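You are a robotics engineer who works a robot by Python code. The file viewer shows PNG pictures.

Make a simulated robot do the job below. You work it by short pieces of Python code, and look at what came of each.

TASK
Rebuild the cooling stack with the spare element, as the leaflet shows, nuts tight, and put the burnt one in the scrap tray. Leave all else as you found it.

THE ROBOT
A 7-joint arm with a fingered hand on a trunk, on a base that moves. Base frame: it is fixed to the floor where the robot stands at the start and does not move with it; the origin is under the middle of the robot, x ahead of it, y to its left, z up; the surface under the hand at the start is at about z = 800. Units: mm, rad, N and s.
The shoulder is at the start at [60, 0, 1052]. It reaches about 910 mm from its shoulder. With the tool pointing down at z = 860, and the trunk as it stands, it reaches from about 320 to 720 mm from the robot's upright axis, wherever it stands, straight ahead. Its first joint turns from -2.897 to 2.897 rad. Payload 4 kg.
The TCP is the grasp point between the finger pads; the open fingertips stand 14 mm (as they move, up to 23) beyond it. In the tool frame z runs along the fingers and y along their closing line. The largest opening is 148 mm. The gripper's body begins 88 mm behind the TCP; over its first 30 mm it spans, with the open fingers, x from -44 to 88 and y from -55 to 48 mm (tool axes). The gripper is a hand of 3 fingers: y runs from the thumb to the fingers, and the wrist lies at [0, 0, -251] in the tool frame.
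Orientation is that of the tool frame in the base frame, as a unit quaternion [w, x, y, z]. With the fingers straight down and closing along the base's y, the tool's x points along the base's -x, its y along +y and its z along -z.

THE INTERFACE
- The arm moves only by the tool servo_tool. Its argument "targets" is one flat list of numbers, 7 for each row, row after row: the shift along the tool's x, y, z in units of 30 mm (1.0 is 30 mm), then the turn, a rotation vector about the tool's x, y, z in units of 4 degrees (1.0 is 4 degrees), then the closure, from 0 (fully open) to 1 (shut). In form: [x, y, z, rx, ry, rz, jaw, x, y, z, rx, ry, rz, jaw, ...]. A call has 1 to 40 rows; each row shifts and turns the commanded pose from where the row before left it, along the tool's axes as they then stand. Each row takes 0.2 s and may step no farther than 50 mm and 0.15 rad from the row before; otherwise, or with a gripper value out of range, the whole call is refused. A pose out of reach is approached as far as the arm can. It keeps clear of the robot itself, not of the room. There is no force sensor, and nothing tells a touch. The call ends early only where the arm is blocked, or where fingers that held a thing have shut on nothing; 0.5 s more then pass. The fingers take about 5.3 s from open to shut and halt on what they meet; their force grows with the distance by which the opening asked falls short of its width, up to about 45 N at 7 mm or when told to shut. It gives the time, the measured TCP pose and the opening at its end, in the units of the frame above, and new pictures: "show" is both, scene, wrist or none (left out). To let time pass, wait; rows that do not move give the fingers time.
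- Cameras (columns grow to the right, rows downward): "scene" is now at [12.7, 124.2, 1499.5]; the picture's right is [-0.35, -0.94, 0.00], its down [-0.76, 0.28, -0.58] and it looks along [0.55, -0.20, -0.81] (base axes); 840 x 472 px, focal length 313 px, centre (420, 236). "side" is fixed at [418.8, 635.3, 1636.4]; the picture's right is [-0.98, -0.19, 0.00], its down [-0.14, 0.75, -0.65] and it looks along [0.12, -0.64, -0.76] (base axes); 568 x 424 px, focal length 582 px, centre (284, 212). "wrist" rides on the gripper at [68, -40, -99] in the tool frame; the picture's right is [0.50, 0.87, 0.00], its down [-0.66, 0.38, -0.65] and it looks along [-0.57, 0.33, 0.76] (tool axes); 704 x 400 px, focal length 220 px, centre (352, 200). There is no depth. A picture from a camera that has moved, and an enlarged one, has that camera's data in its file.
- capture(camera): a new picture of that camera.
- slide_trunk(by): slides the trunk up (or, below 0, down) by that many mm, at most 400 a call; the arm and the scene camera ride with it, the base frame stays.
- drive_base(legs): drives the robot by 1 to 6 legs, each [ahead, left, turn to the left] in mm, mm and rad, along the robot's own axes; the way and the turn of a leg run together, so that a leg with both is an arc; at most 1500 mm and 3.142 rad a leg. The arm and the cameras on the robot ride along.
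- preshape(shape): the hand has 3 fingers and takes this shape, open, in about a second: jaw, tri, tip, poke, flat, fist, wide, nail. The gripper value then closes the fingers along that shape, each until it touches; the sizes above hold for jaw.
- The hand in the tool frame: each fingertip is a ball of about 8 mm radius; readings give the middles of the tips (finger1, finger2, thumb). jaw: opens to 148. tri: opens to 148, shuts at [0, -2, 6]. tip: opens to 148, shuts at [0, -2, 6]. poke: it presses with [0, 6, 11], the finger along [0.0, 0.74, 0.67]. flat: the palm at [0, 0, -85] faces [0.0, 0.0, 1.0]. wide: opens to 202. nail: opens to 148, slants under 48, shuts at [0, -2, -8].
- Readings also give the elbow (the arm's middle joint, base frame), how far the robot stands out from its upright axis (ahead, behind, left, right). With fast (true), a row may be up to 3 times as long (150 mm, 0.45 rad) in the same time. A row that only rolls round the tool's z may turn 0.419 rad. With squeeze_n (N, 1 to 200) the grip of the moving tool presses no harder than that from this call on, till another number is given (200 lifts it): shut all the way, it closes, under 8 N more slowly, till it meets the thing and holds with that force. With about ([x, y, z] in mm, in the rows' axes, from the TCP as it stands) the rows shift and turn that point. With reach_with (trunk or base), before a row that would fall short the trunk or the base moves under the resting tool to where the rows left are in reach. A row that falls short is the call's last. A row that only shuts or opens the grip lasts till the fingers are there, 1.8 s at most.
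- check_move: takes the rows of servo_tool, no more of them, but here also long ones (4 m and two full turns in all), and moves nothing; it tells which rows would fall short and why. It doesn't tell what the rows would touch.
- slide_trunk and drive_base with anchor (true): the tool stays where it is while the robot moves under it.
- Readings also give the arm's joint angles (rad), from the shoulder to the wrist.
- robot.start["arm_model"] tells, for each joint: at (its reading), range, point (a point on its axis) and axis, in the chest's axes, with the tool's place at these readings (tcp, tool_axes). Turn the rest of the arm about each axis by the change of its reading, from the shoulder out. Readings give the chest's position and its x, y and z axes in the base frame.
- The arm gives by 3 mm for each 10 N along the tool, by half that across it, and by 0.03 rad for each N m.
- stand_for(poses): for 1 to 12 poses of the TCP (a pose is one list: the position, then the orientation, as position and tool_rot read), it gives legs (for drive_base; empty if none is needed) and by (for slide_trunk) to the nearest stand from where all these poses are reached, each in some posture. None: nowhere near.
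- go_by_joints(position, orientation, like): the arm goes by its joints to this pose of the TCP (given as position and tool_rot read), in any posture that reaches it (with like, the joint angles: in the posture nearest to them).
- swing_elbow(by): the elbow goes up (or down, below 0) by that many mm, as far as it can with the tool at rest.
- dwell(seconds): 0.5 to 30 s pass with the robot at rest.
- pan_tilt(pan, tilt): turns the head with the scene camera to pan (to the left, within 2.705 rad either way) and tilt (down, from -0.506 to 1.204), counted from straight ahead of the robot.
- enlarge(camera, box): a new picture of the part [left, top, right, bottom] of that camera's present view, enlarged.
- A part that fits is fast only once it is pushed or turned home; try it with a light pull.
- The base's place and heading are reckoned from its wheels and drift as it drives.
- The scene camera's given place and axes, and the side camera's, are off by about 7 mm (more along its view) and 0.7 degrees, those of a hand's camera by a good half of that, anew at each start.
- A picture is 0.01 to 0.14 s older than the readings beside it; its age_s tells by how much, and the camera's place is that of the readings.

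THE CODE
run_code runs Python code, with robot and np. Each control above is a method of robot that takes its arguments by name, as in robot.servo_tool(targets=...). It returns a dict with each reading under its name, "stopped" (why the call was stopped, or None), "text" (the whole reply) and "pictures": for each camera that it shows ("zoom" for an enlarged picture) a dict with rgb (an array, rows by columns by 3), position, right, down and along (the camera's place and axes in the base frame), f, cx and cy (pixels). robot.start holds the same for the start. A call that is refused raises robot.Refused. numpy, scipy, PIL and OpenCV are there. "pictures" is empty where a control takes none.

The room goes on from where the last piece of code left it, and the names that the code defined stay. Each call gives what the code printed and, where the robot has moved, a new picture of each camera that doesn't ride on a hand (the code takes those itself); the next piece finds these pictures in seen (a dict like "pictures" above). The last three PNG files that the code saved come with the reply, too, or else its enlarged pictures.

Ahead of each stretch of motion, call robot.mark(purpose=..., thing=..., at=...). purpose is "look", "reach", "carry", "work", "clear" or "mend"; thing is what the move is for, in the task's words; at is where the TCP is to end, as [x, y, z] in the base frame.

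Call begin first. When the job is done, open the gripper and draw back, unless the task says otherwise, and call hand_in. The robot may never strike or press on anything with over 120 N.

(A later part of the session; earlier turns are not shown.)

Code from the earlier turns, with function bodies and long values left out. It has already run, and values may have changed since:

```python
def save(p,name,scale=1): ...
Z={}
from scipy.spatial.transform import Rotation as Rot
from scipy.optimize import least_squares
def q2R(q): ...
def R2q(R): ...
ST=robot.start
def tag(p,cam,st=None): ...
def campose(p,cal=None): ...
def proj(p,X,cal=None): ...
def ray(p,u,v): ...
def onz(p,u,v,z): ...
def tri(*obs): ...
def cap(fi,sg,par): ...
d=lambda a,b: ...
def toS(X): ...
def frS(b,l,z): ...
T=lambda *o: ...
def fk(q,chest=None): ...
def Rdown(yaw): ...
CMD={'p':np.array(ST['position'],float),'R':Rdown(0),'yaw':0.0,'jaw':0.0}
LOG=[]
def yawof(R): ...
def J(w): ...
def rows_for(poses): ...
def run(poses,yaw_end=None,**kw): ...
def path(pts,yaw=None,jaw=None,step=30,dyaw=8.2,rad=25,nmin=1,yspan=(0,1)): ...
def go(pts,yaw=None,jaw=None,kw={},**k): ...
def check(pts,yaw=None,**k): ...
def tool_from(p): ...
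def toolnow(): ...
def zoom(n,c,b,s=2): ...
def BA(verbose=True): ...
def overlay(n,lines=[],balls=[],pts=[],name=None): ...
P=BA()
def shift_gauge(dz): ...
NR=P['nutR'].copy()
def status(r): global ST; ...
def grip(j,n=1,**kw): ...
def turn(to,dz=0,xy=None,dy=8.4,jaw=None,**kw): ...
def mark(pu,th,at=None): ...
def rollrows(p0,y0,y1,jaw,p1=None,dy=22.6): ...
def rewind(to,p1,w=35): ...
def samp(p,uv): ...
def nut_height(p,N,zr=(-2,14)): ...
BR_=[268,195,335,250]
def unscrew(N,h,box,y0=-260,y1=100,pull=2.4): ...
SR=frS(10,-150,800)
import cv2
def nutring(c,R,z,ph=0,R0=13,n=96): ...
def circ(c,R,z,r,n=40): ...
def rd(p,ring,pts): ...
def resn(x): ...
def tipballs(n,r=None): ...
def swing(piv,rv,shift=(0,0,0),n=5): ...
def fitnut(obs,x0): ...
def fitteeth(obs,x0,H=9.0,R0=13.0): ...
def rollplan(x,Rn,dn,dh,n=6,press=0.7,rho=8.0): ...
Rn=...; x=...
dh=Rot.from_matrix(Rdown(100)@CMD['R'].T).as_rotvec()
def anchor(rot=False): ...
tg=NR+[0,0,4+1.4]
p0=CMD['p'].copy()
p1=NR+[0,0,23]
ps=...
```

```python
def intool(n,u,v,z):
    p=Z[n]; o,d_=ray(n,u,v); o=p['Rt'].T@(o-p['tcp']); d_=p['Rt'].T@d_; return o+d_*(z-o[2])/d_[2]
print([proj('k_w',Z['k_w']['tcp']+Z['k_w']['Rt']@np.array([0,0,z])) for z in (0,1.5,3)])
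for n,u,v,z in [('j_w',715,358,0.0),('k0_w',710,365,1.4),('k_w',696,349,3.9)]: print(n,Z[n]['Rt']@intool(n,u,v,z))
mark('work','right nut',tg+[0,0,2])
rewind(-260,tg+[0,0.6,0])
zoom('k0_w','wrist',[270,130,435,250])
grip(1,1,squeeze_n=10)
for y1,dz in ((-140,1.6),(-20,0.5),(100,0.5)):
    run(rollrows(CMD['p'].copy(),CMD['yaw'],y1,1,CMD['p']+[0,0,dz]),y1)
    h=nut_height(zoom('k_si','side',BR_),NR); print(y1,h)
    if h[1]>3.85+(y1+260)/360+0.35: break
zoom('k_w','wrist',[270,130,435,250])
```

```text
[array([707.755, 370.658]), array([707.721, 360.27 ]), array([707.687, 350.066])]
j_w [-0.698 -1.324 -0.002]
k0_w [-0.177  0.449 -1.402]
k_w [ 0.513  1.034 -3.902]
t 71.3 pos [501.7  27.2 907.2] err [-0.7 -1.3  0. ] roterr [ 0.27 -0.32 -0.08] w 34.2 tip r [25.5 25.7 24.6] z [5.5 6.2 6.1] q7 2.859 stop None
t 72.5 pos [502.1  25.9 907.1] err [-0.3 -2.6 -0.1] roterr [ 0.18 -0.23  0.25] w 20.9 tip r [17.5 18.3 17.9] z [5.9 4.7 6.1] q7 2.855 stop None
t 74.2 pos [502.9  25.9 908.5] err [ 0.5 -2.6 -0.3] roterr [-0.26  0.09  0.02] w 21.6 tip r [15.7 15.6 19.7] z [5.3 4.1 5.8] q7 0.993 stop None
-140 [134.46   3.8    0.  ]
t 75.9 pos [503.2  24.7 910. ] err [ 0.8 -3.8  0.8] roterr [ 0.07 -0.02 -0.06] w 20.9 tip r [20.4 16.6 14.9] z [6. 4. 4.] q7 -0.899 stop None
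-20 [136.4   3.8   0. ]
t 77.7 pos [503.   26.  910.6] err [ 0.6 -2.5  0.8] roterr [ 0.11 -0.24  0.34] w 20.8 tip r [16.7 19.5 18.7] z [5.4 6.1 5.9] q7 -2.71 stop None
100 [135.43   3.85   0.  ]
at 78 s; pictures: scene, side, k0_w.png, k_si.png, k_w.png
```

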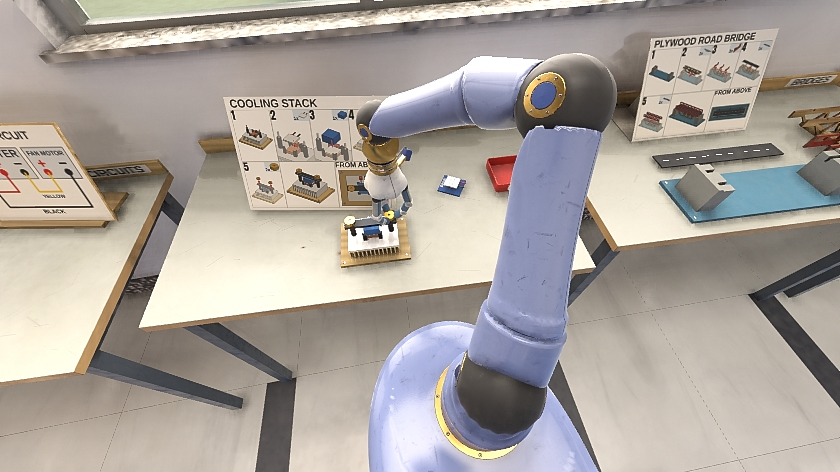

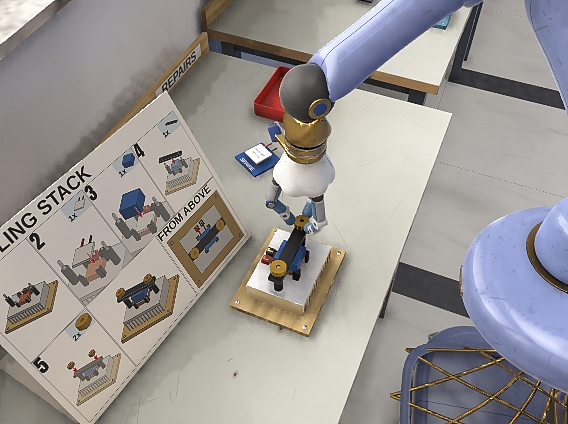

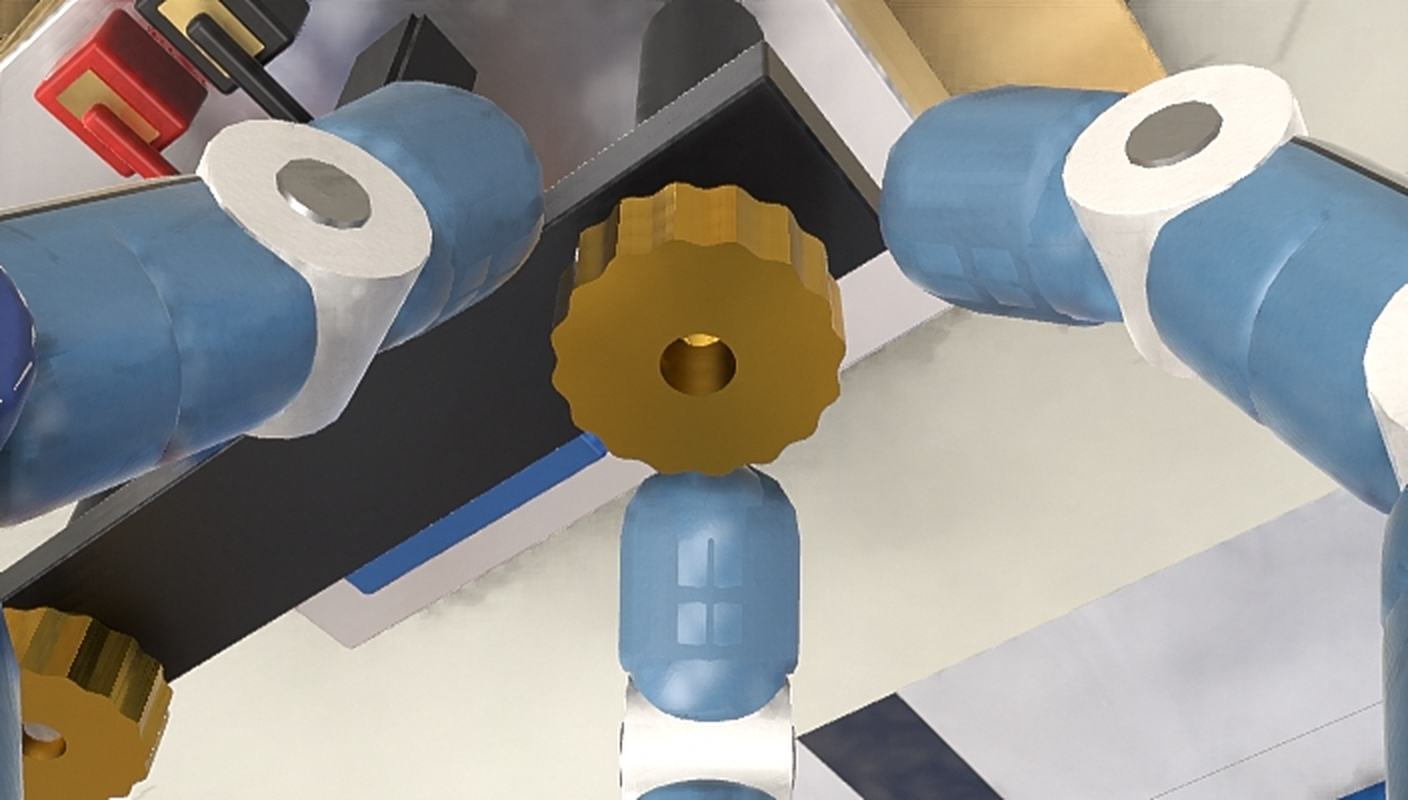

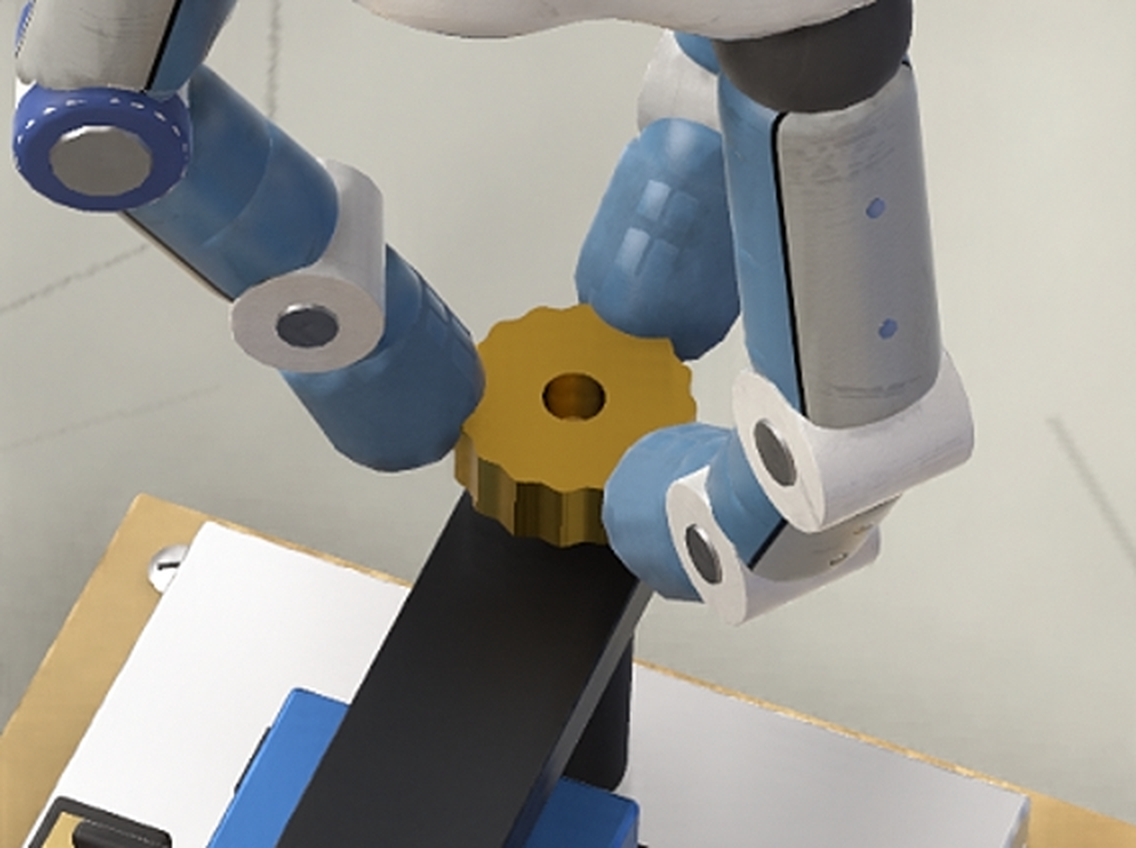

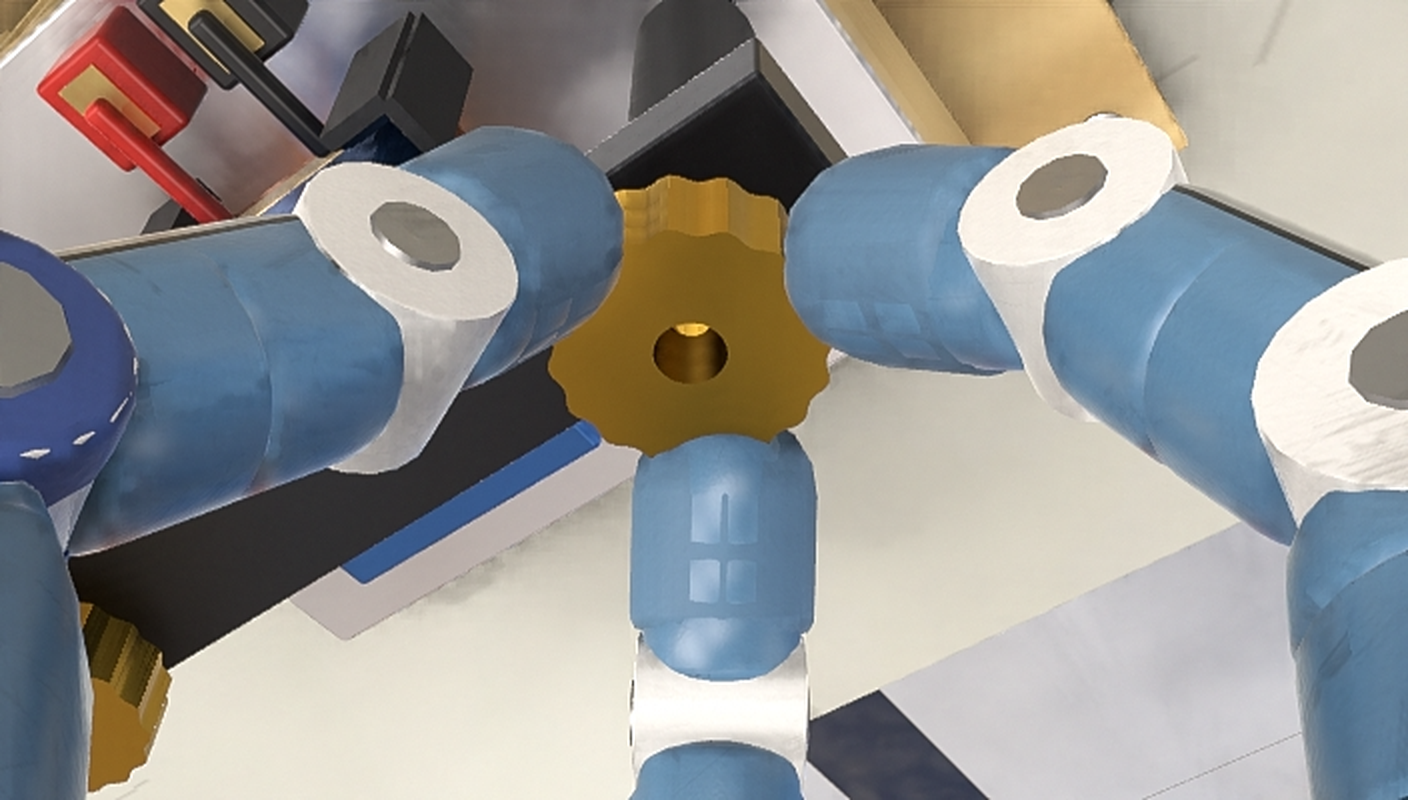

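```python
CMD['p']=CMD['p']+[0.3,-2.4,0.5]
print(CMD['p'])
turn(111,xy=NR,dy=4)
print(ST['fingertips'])
print(nut_height(zoom('l_si','side',BR_),NR)); zoom('l_w','wrist',[270,130,435,250])
```

```text
[502.694  26.107 910.291]
t 78.5 pos [503.2  26.  910.2] err [ 0.9 -1.9 -0.1] roterr [ 0.08 -0.22 -0.2 ] w 20.8 tip r [16.9 18.7 16.6] z [4.9 6.2 6.4] q7 -2.864 stop None
[[15.6, 6.5, 4.9], [-16.0, 9.7, 6.2], [0.4, -16.6, 6.4]]
[132.61   3.85   0.  ]
at 78 s; pictures: scene, side, l_si.png, l_w.png
```

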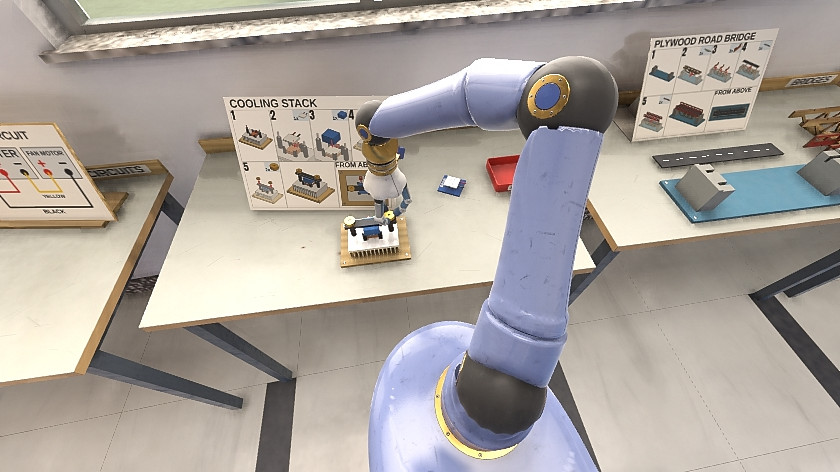

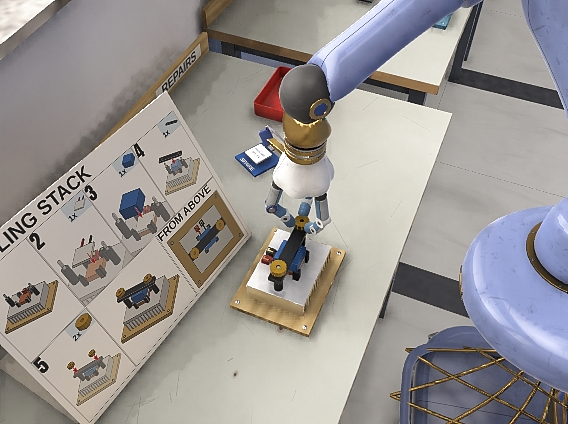

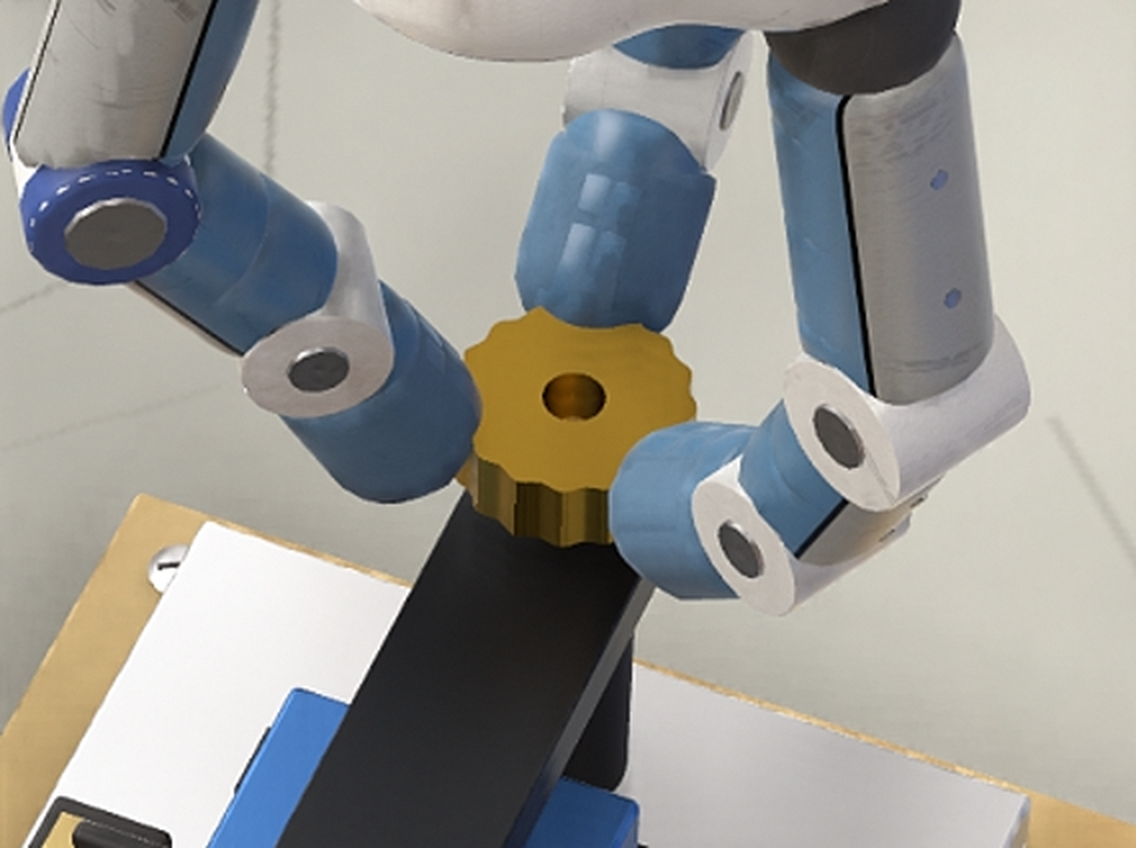

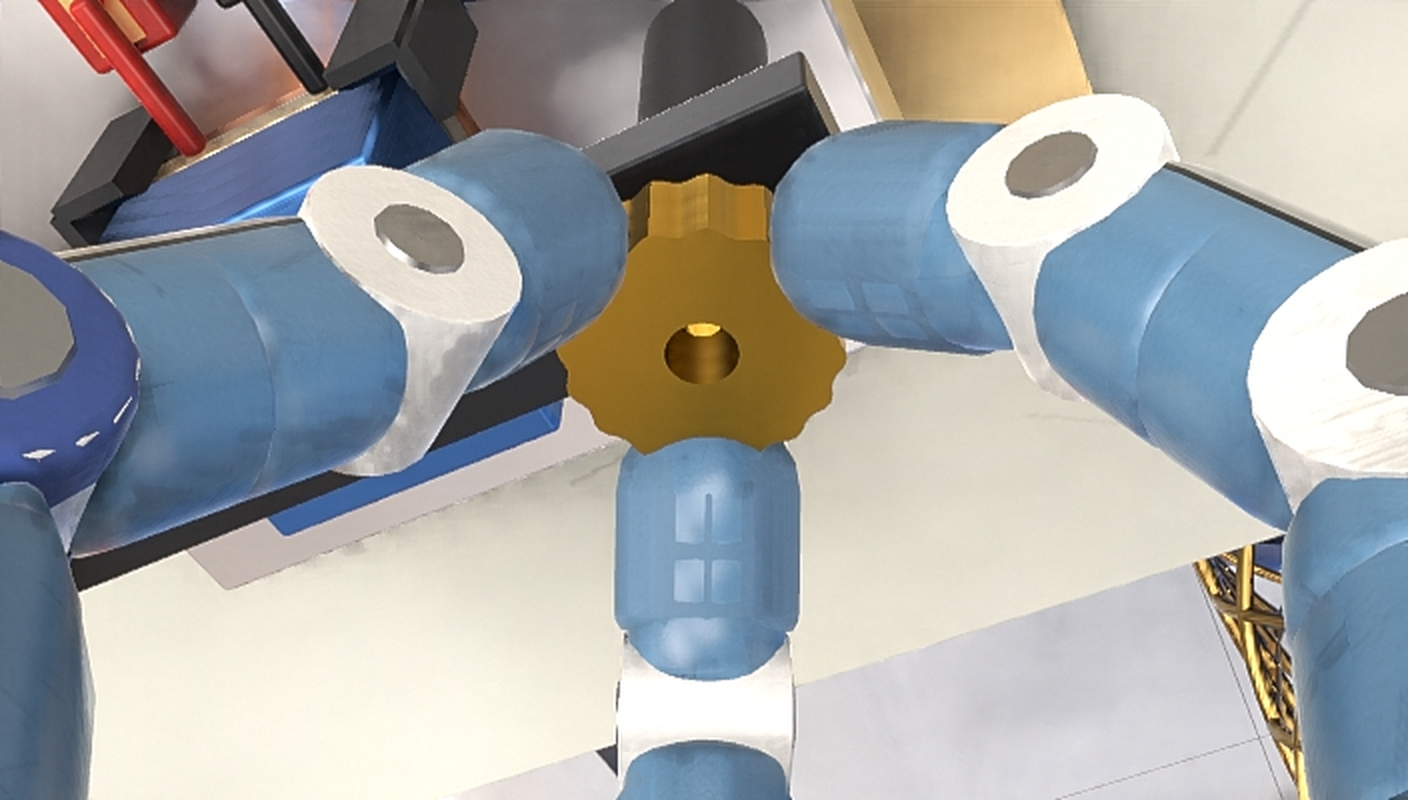

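```python
for L in LOG[1:]:
    t=L['tips']; a=(np.degrees(np.arctan2(t[:,1],t[:,0]))%360-[30,150,270]); w=L['p']+t@L['R'].T-NR
    print('yaw',round(yawof(L['R'])),'lag',a.round(0),'mean',a.mean().round(1),'r about stud',np.hypot(w[:,0],w[:,1]).round(1),'z',w[:,2].round(1),'err',(L['p']-L['cmd']).round(1),'off',(L['p']-NR).round(1))
```

```text
yaw 117 lag [ 1. -2.  1.] mean -0.2 r about stud [26.6 27.4 29.3] z [-3.4 -2.6 -2.8] err [1.4 1.  0.2] off [1.4 1.  2.9]
yaw 117 lag [-3.  1. -1.] mean -1.1 r about stud [17.6 18.  18.9] z [-3.2 -2.7 -2.7] err [ 1.7  0.8 -0.2] off [1.7 0.8 2.5]
yaw 173 lag [-5. -2. -1.] mean -3.0 r about stud [16.7 16.1 19. ] z [-2.2 -3.6 -2.7] err [ 1.2  1.8 -0.5] off [1.2 1.8 2.5]
yaw 80 lag [ 4. -0. -1.] mean 1.1 r about stud [16.2 16.1 17.5] z [-1.4 -2.5 -2.1] err [ 1.4 -1.5 -0.7] off [ 1.4 -1.5  3.1]
yaw 100 lag [-1. -0.  0.] mean -0.4 r about stud [25.9 24.2 25.5] z [-0.5 -1.4 -0.8] err [-0.1 -0.7  0.9] off [-0.1 -0.7  4.3]
yaw 100 lag [-3.  0.  2.] mean 0.0 r about stud [17.5 18.9 18.5] z [-0.5 -1.4  0.3] err [-0.5 -0.2  1. ] off [-0.5 -0.2  4.4]
yaw 100 lag [ 2.  1. -1.] mean 1.0 r about stud [18.2 16.5 16.9] z [2.2 1.1 1.8] err [-1.1 -1.8  1.4] off [-1.1 -1.8  6.8]
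yaw 100 lag [ 0. -1.  2.] mean 0.5 r about stud [26.7 25.2 25.2] z [-2.1 -1.6 -1.7] err [ 0.1 -1.1  0.8] off [ 0.1 -1.1  4.3]
yaw 100 lag [ 4. -4.  1.] mean -0.0 r about stud [17.6 17.  18. ] z [-1.6 -1.  -0.7] err [ 0.9 -1.   0.9] off [ 0.9 -1.   4.4]
yaw 100 lag [-1.  3.  1.] mean 1.1 r about stud [15.9 17.8 17.2] z [ 0.1 -0.1  0.2] err [-0.8 -0.2 -0.1] off [-0.8 -0.2  5.8]
yaw 100 lag [ 2.  1. -1.] mean 0.7 r about stud [26.5 24.8 24.6] z [-3.7 -2.4 -1.7] err [-0.3 -0.8 -1.6] off [-0.3 -0.8  3. ]
yaw 100 lag [ 3. -1.  1.] mean 0.7 r about stud [16.  17.  19.1] z [-0.3 -0.4 -0.9] err [ 1.5 -0.  -0.2] off [ 1.5 -0.   4.3]
yaw 100 lag [-0.  4.  1.] mean 1.6 r about stud [16.5 17.5 17.3] z [1.1 0.4 0. ] err [-0.2 -0.7 -1.7] off [-0.2 -0.7  5.3]
yaw 100 lag [-1.  1.  1.] mean 0.6 r about stud [26.3 25.  24.7] z [-1.7 -1.6 -2.1] err [-0.4 -0.9 -1.1] off [-0.4 -0.9  4.6]
yaw 100 lag [ 3. -2.  1.] mean 0.9 r about stud [16.  16.8 18.4] z [-0.3 -0.4 -1.4] err [ 1.5  0.1 -0.8] off [1.5 0.1 4.9]
yaw 100 lag [-1. -2. -0.] mean -1.2 r about stud [16.5 17.1 17.5] z [1.4 1.7 0.8] err [ 0.3 -0.5 -1.1] off [ 0.3 -0.5  6.9]
yaw 100 lag [-17.  23.  -5.] mean 0.7 r about stud [9.6 8.3 8.7] z [17.9 19.  19.1] err [-0.1 -0.5 -0.1] off [ 0.2 -1.  20.8]
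yaw 101 lag [-8. 20.  4.] mean 5.6 r about stud [12.8  5.8 11.2] z [17.9 20.  18.2] err [-0.4  1.1  1.6] off [ 4.4 -4.6 20.7]
yaw 101 lag [-12.  20.   0.] mean 2.9 r about stud [14.4  4.7 11.5] z [17.2 17.  18.8] err [ 0.9  0.4 -2.2] off [ 4.5 -5.7 19.4]
yaw 100 lag [  9. -11.  -1.] mean -1.0 r about stud [15.   4.1 12.8] z [14.9 14.2 13.5] err [-1.8 -0.6  2.1] off [ 5.4 -8.7 19.7]
yaw 56 lag [-0.  0. -1.] mean -0.1 r about stud [26.1 28.9 27.2] z [-2.6 -2.6 -0.9] err [ 0.7  1.5 -1.4] off [0.7 1.5 4. ]
yaw 56 lag [-3.  1.  1.] mean -0.1 r about stud [18.1 16.6 19. ] z [-1.1 -0.2  0.4] err [ 0.6 -1.2  0.4] off [ 0.6 -1.2  5.8]
yaw 96 lag [ 6. -5. -1.] mean -0.1 r about stud [19.5 17.2 18.4] z [1.6 1.3 1.3] err [-0.5 -2.2 -0. ] off [-0.5 -2.2  7.9]
yaw 100 lag [ 1. -3.  1.] mean -0.3 r about stud [26.4 25.7 23.8] z [-0.3 -0.8 -0.5] err [-0.7 -1.3  0. ] off [-0.7 -0.7  5.4]
yaw 100 lag [ 1.  1. -1.] mean 0.4 r about stud [19.4 17.  17.3] z [-0.7  0.6 -0.7] err [-0.3 -2.6 -0.1] off [-0.3 -2.   5.3]
yaw -140 lag [ 18. -13.   0.] mean 1.7 r about stud [16.6 17.6 17.8] z [1.4 2.7 0.8] err [ 0.5 -2.6 -0.3] off [ 0.5 -2.   6.7]
yaw -20 lag [-2. 26.  1.] mean 8.4 r about stud [17.5 18.5 17.7] z [2.3 4.3 4.2] err [ 0.8 -3.8  0.8] off [ 0.8 -3.2  8.3]
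yaw 100 lag [ 1. -3.  1.] mean -0.2 r about stud [18.2 17.7 19.1] z [3.4 2.7 3. ] err [ 0.6 -2.5  0.8] off [ 0.6 -1.9  8.8]
yaw 111 lag [-7. -1.  1.] mean -2.4 r about stud [18.8 16.9 16.9] z [3.5 2.2 2.1] err [ 0.9 -1.9 -0.1] off [ 0.9 -1.9  8.4]
at 78 s; pictures: none, as the robot has not moved
```

```python
mark('mend','right nut',NR+[0,0,5])
rewind(66,NR+[0,0.3,4.6])
zoom('k0_w','wrist',[270,130,435,250])
grip(1,2,squeeze_n=25); print(ST['fingertips'])
turn(99.75,dz=0.3); print(ST['fingertips'])
print(nut_height(zoom('l_si','side',BR_),NR)); zoom('l_w','wrist',[270,130,435,250])
```

```text
Traceback (most recent call last):
  File "code39", line 3, in <module>
    rewind(66,NR+[0,0.3,4.6])
    ~~~~~~^^^^^^^^^^^^^^^^^^^
  File "code20", line 7, in rewind
    return run([(p0,CMD['R'],J(w))]+rollrows(p0,CMD['yaw'],to,J(w),np.array(p1,float)),to)
  File "code11", line 19, in run
    r=robot.servo_tool(targets=[v for row in rows_for(part) for v in row],**kw)
Refused: row 2 steps farther than a row can; nothing moved
at 78 s; pictures: scene, side
```

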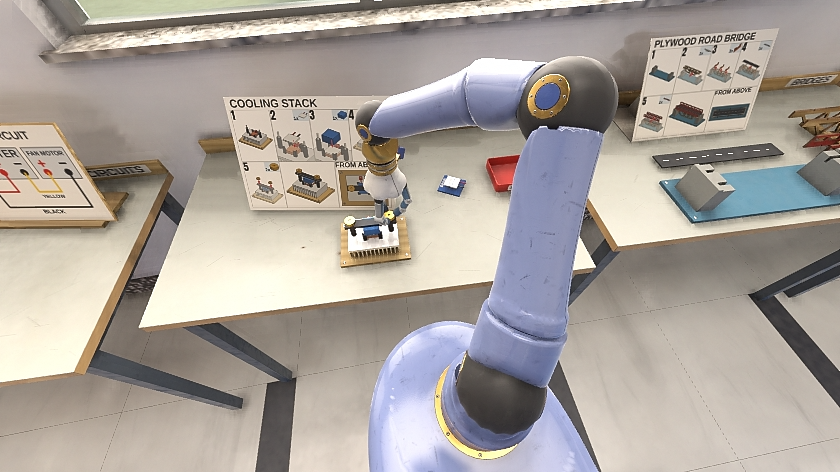

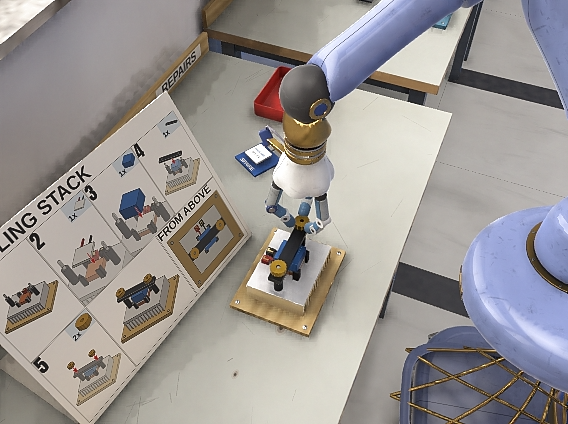

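```python
def rollrows(p0,y0,y1,jaw,p1=None,dy=22.6):
    p1=p0 if p1 is None else p1
    n=max(1,int(np.ceil(abs(y1-y0)/dy)),min(int(np.ceil(np.linalg.norm(p1-p0)/0.28)),int(np.ceil(abs(y1-y0)/8.4))))
    return [(p0+(p1-p0)*k/n,Rdown(y0+(y1-y0)*k/n),jaw) for k in range(1,n+1)]
rewind(66,NR+[0,0.3,4.6])
zoom('k0_w','wrist',[270,130,435,250])
grip(1,2,squeeze_n=25); print(ST['fingertips'])
turn(99.75,dz=0.3); print(ST['fingertips'])
print(nut_height(zoom('l_si','side',BR_),NR)); zoom('l_w','wrist',[270,130,435,250])
```

```text
t 81.2 pos [502.5  29.4 906.2] err [ 0.1  1.2 -0.1] roterr [ 0.06 -0.28 -0.18] w 34.3 tip r [25.2 25.2 26. ] z [5.6 6.4 5.5] q7 -2.185 stop None
t 82.5 pos [503.6  29.2 903.9] err [ 1.2  1.  -2.5] roterr [-0.03 -0.2   0.04] w 20.4 tip r [17.4 16.  17.3] z [5.  6.1 4.5] q7 -2.187 stop None
[[15.3, 8.3, 5.0], [-13.7, 8.3, 6.1], [0.3, -17.3, 4.5]]
t 84.0 pos [501.6  29.3 906.9] err [-0.8  1.1  0.2] roterr [ 0.08 -0.37  0.19] w 19.8 tip r [19.5 15.5 17. ] z [6.9 5.3 6.4] q7 -2.684 stop None
[[16.6, 10.3, 6.9], [-14.0, 6.7, 5.3], [0.2, -17.0, 6.4]]
[137.45   6.    -0.2 ]
at 84 s; pictures: scene, side, k0_w.png, l_si.png, l_w.png
```

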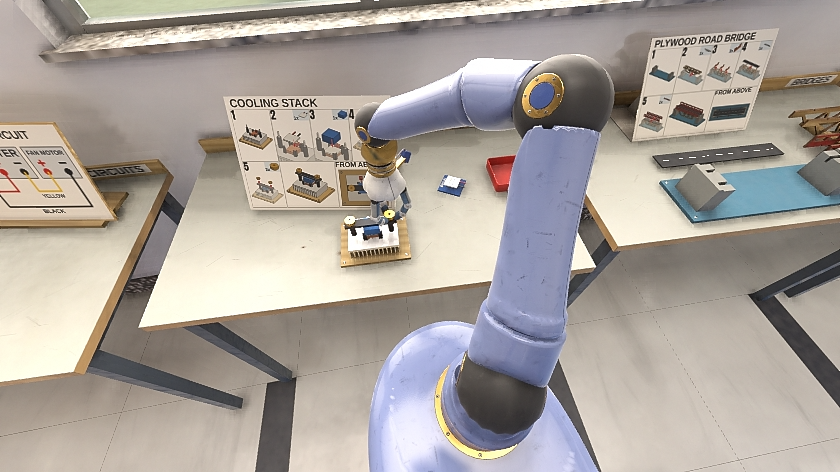

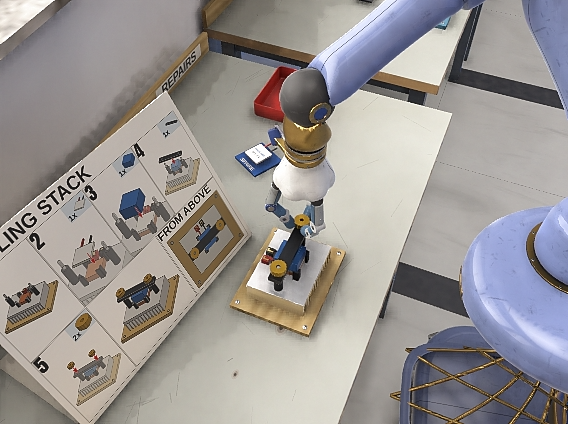

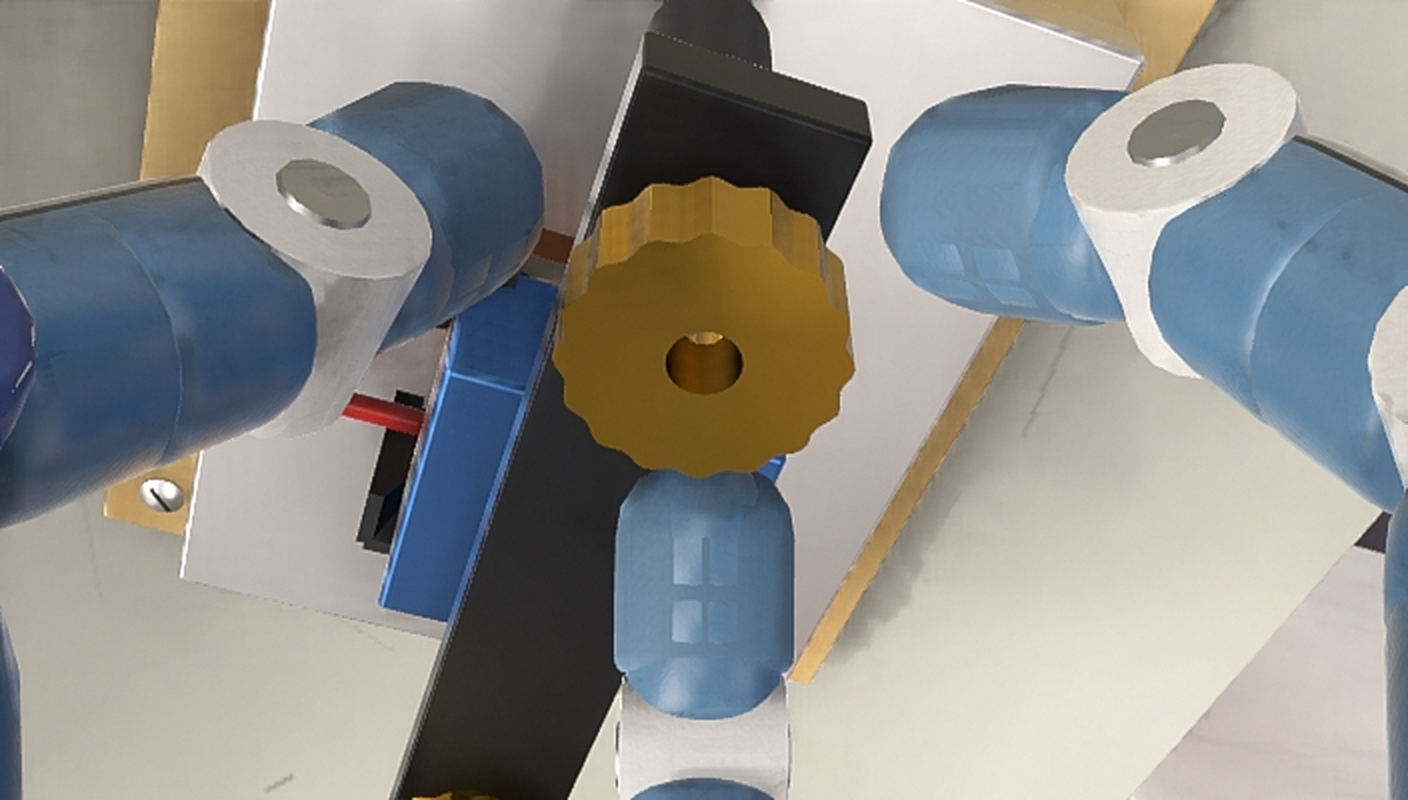

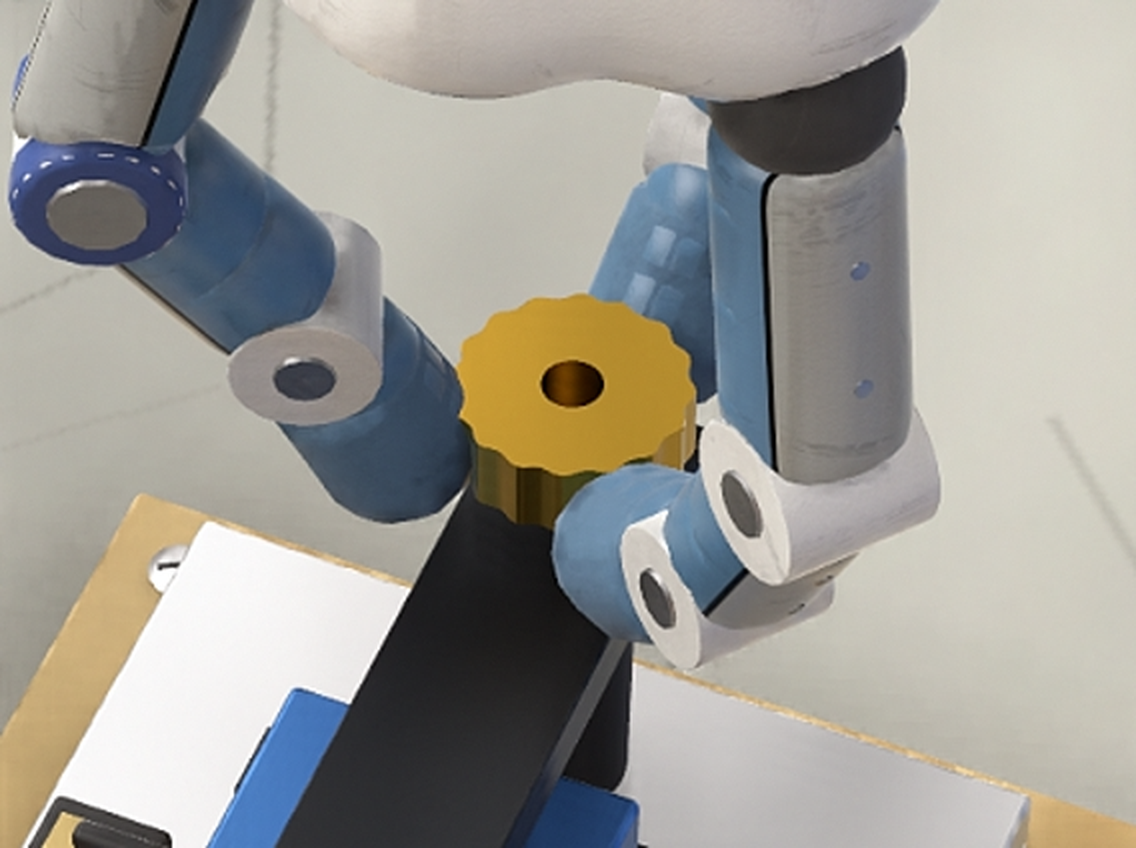

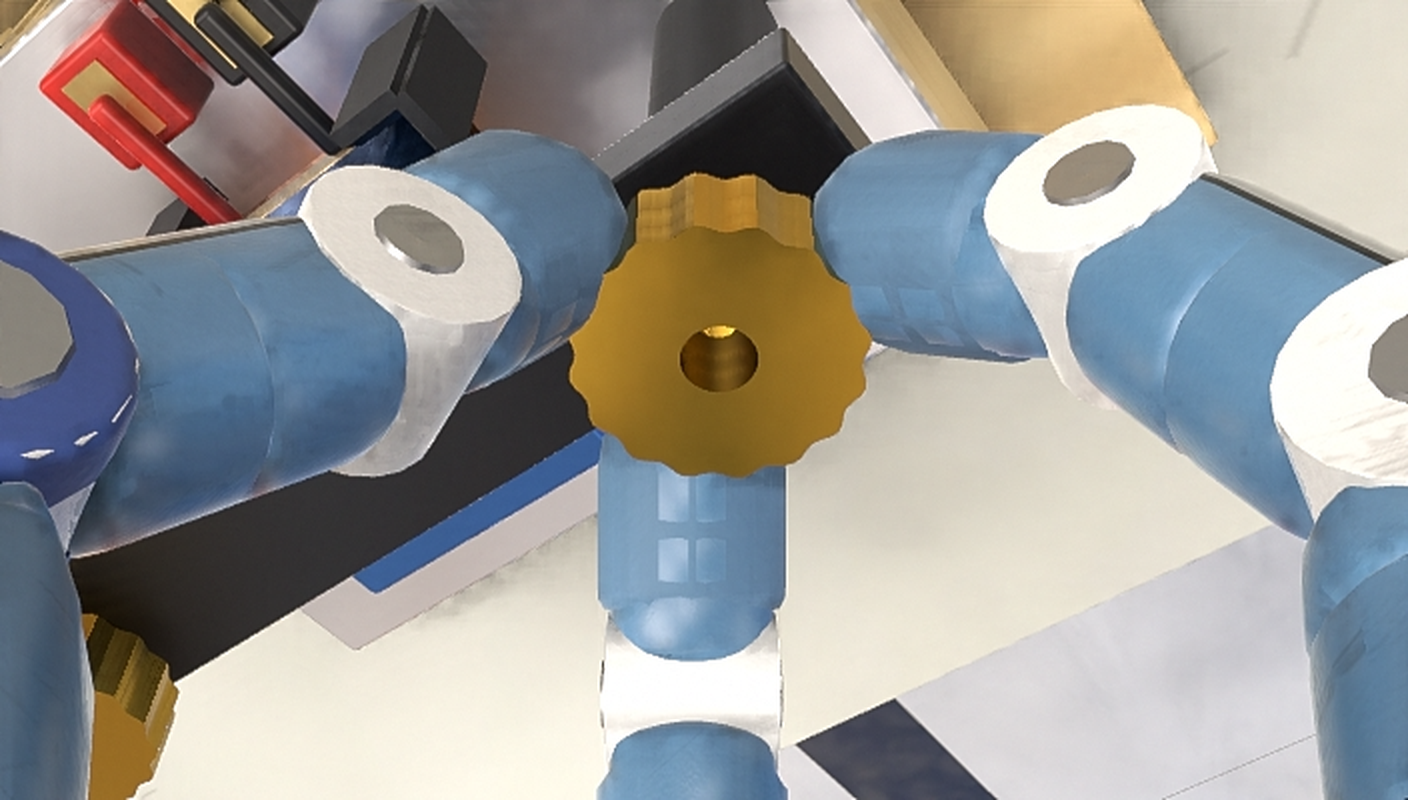

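```python
mark('carry','right nut',SR+[0,0,15])
p0=CMD['p'].copy()
run([(p0+[0.3,-1.5,0],CMD['R'],1),(p0+[0.3,-1.5,1],CMD['R'],1),(p0+[0.3,-1.5,2.2],CMD['R'],1)],squeeze_n=8); print(ST['fingertips'])
print(nut_height(zoom('m_si','side',BR_),NR)); zoom('m_w','wrist',[270,130,435,250])
```

```text
t 85.1 pos [503.   29.5 907.3] err [ 0.3  2.8 -1.5] roterr [ 0.12 -0.32  0.06] w 19.6 tip r [19.3 15.1 18. ] z [6.6 5.2 6.6] q7 -2.69 stop None
[[16.7, 9.6, 6.6], [-12.7, 8.1, 5.2], [0.3, -18.0, 6.6]]
[135.95   7.95  -0.4 ]
at 85 s; pictures: scene, side, m_si.png, m_w.png
```

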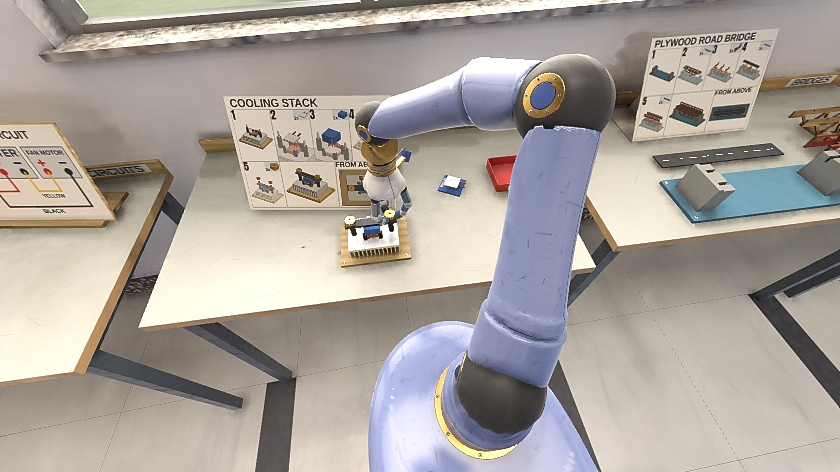

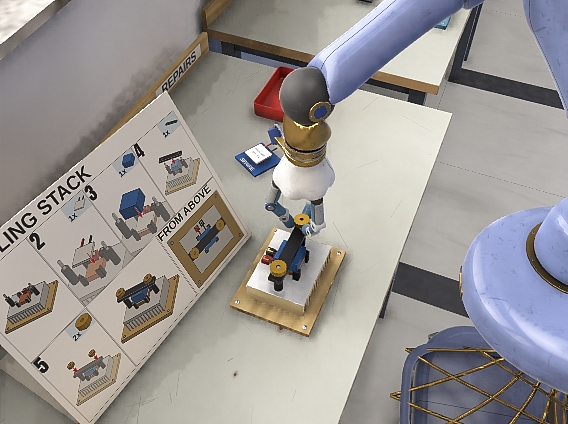

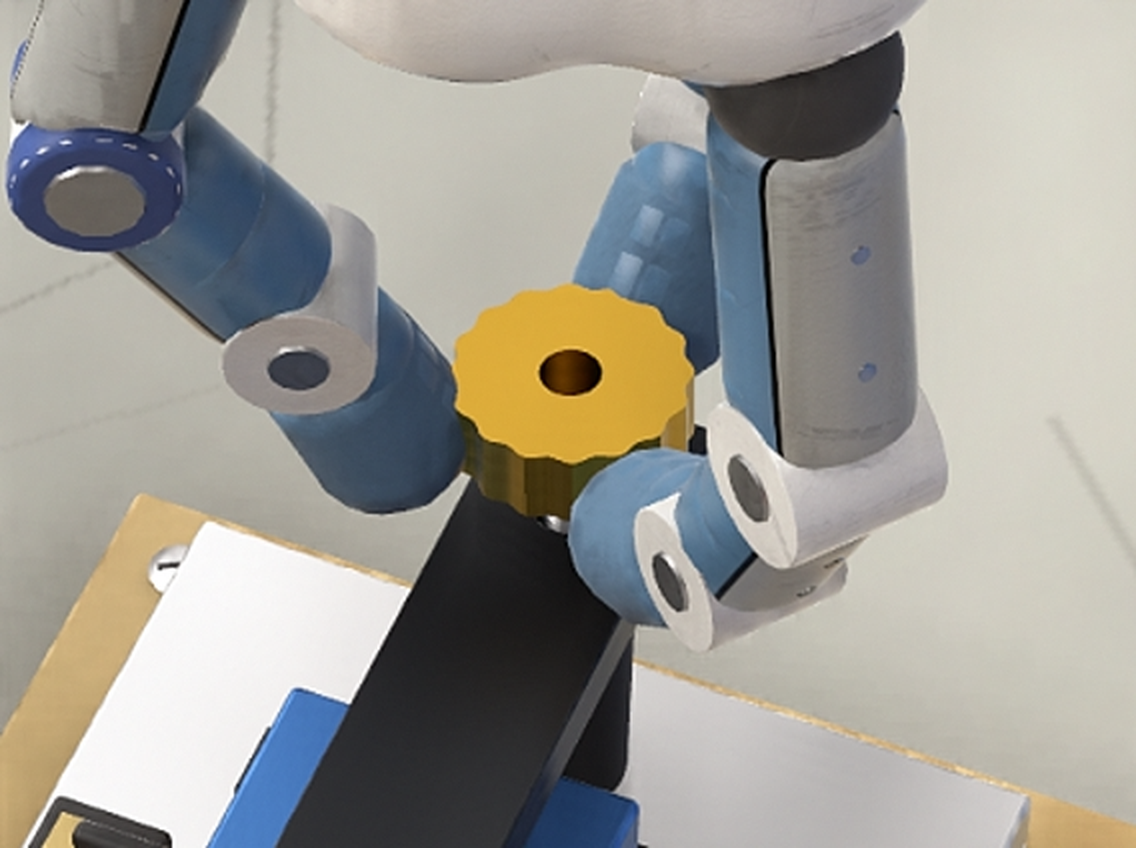

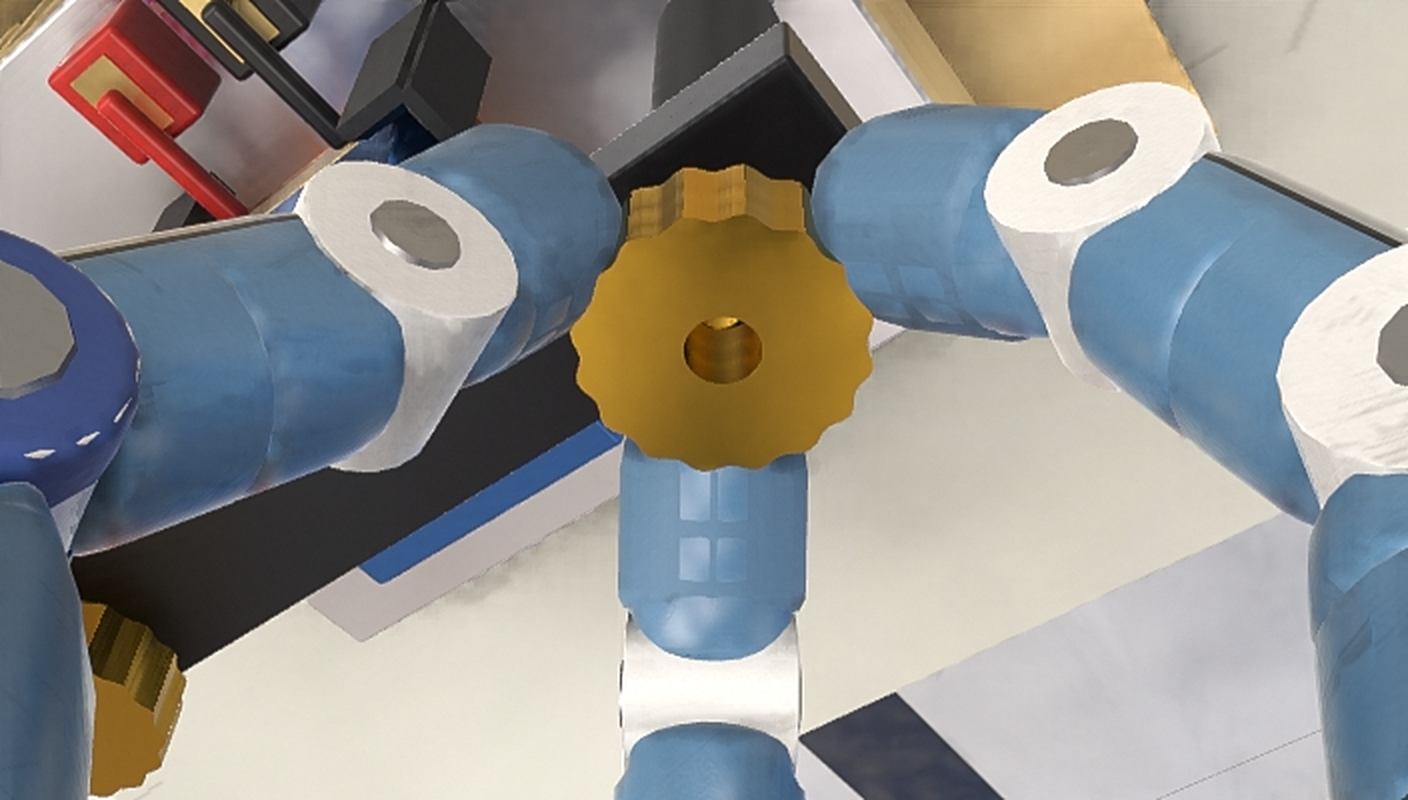

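```python
def goldedge(n,c):
    p=Z[n]; im=cv2.resize(p['rgb'].astype(np.float32),None,fx=p['s'],fy=p['s'],interpolation=cv2.INTER_CUBIC); im=cv2.GaussianBlur(im,(0,0),1.0)
    r,g,b=im[...,0],im[...,1],im[...,2]; m=((r-b>0.45*r)&(r>50)&(g>0.45*r)&(g>b+12)).astype(np.uint8)
    uv=proj(p,c); k=p['f']*p['s']/np.linalg.norm(c-p['position']); yy,xx=np.mgrid[:m.shape[0],:m.shape[1]]
    m[(xx-uv[0])**2+(yy-uv[1])**2>(24*k)**2]=0
    cs,_=cv2.findContours(m,cv2.RETR_EXTERNAL,cv2.CHAIN_APPROX_NONE); c_=max(cs,key=cv2.contourArea)[:,0,:]+0.5
    return c_[::max(1,len(c_)//200)],k
def autonut(names,x0,show=True):
    x0=np.array(x0,float); E=[(n,)+goldedge(n,x0[:3]-[0,0,4]) for n in names]; RY=[]
    for n,pts,k in E:
        rs=[ray(n,*q) for q in pts]; RY.append((rs[0][0],np.array([q[1] for q in rs])))
    def res(x,amp):
        R=Rot.from_rotvec([x[3],x[4],0]).as_matrix(); out=[]
        for o,D in RY:
            o=R.T@(o-x[:3]); D=D@R; e=[]
            for z in (0,-9):
                X=o+D*((z-o[2])/D[:,2])[:,None]; a=np.arctan2(X[:,1],X[:,0])
                e.append(np.hypot(X[:,0],X[:,1])-(12.5+amp*(0.55-0.87*np.abs(np.sin(8*(a-x[5]))))))
            out.append(np.minimum(*e))
        return np.concatenate(out)
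    s=least_squares(res,np.r_[x0[:5],0],args=(0,),loss='cauchy',f_scale=0.6,x_scale=[1,1,1,.1,.1,.1]); best=None
    for ph in np.linspace(0,np.pi/8,4,endpoint=False):
        t=least_squares(res,np.r_[s.x[:5],ph],args=(1,),loss='cauchy',f_scale=0.15,x_scale=[1,1,1,.1,.1,.1])
        if best is None or t.cost<best.cost: best=t
    x=best.x; R=Rot.from_rotvec([x[3],x[4],0]).as_matrix(); p=Z[names[0]]
    print('top',x[:3].round(1),'axis',R[:,2],'tilt',np.degrees(np.hypot(x[3],x[4])).round(1),'phase',(np.degrees(x[5])%22.5).round(1),'foot',(x[:3]-14*R[:,2]).round(1),'from tcp',(x[:3]-p['tcp']).round(1),'inl',np.mean(np.abs(best.fun)<0.25).round(2))
    print(' tips in nut frame (r,z)',[(round(float(np.hypot(*q[:2])),1),round(float(q[2]),1)) for q in [R.T@(b[0]-x[:3]) for b in tipballs(names[0])]])
    if show:
        for n in names: overlay(n,lines=[nutring(x[:3],R,0,x[5]),nutring(x[:3],R,-9,x[5]),circ(x[:3],R,0,3.3)])
    return x,R
autonut(['l_w','l_si'],np.r_[NR+[0,0,6],0,0],False)
autonut(['e_w','e_si'],np.r_[NR+[0,0,6],0,0],False)
zoom('m_sc','scene',[378,205,402,228])
x,Rn=autonut(['m_w','m_si','m_sc'],np.r_[NR+[0,0,7],0,0]); print(NR)
```

```text
top [502.5  27.2 907.5] axis [ 0.053 -0.072  0.996] tilt 5.1 phase 4.7 foot [501.7  28.2 893.6] from tcp [ 0.8 -2.1  0.7] inl 0.41
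 tips in nut frame (r,z) [(18.2, -6.9), (17.1, -7.6), (16.9, -6.5)]
top [502.7  27.5 908.1] axis [ 0.009 -0.008  1.   ] tilt 0.7 phase 8.9 foot [502.6  27.6 894.1] from tcp [ 0.1  0.1 -0.6] inl 0.28
 tips in nut frame (r,z) [(16.2, -4.8), (17.6, -4.9), (17.3, -5.4)]
top [503.2  26.6 907.7] axis [ 0.018 -0.058  0.998] tilt 3.5 phase 9.2 foot [503.   27.4 893.7] from tcp [ 0.3 -2.9  0.4] inl 0.31
 tips in nut frame (r,z) [(16.9, -6.3), (17.1, -6.6), (18.5, -6.8)]
[502.394  27.907 901.791]
at 85 s; pictures: m_w.png, m_si.png, m_sc.png
```

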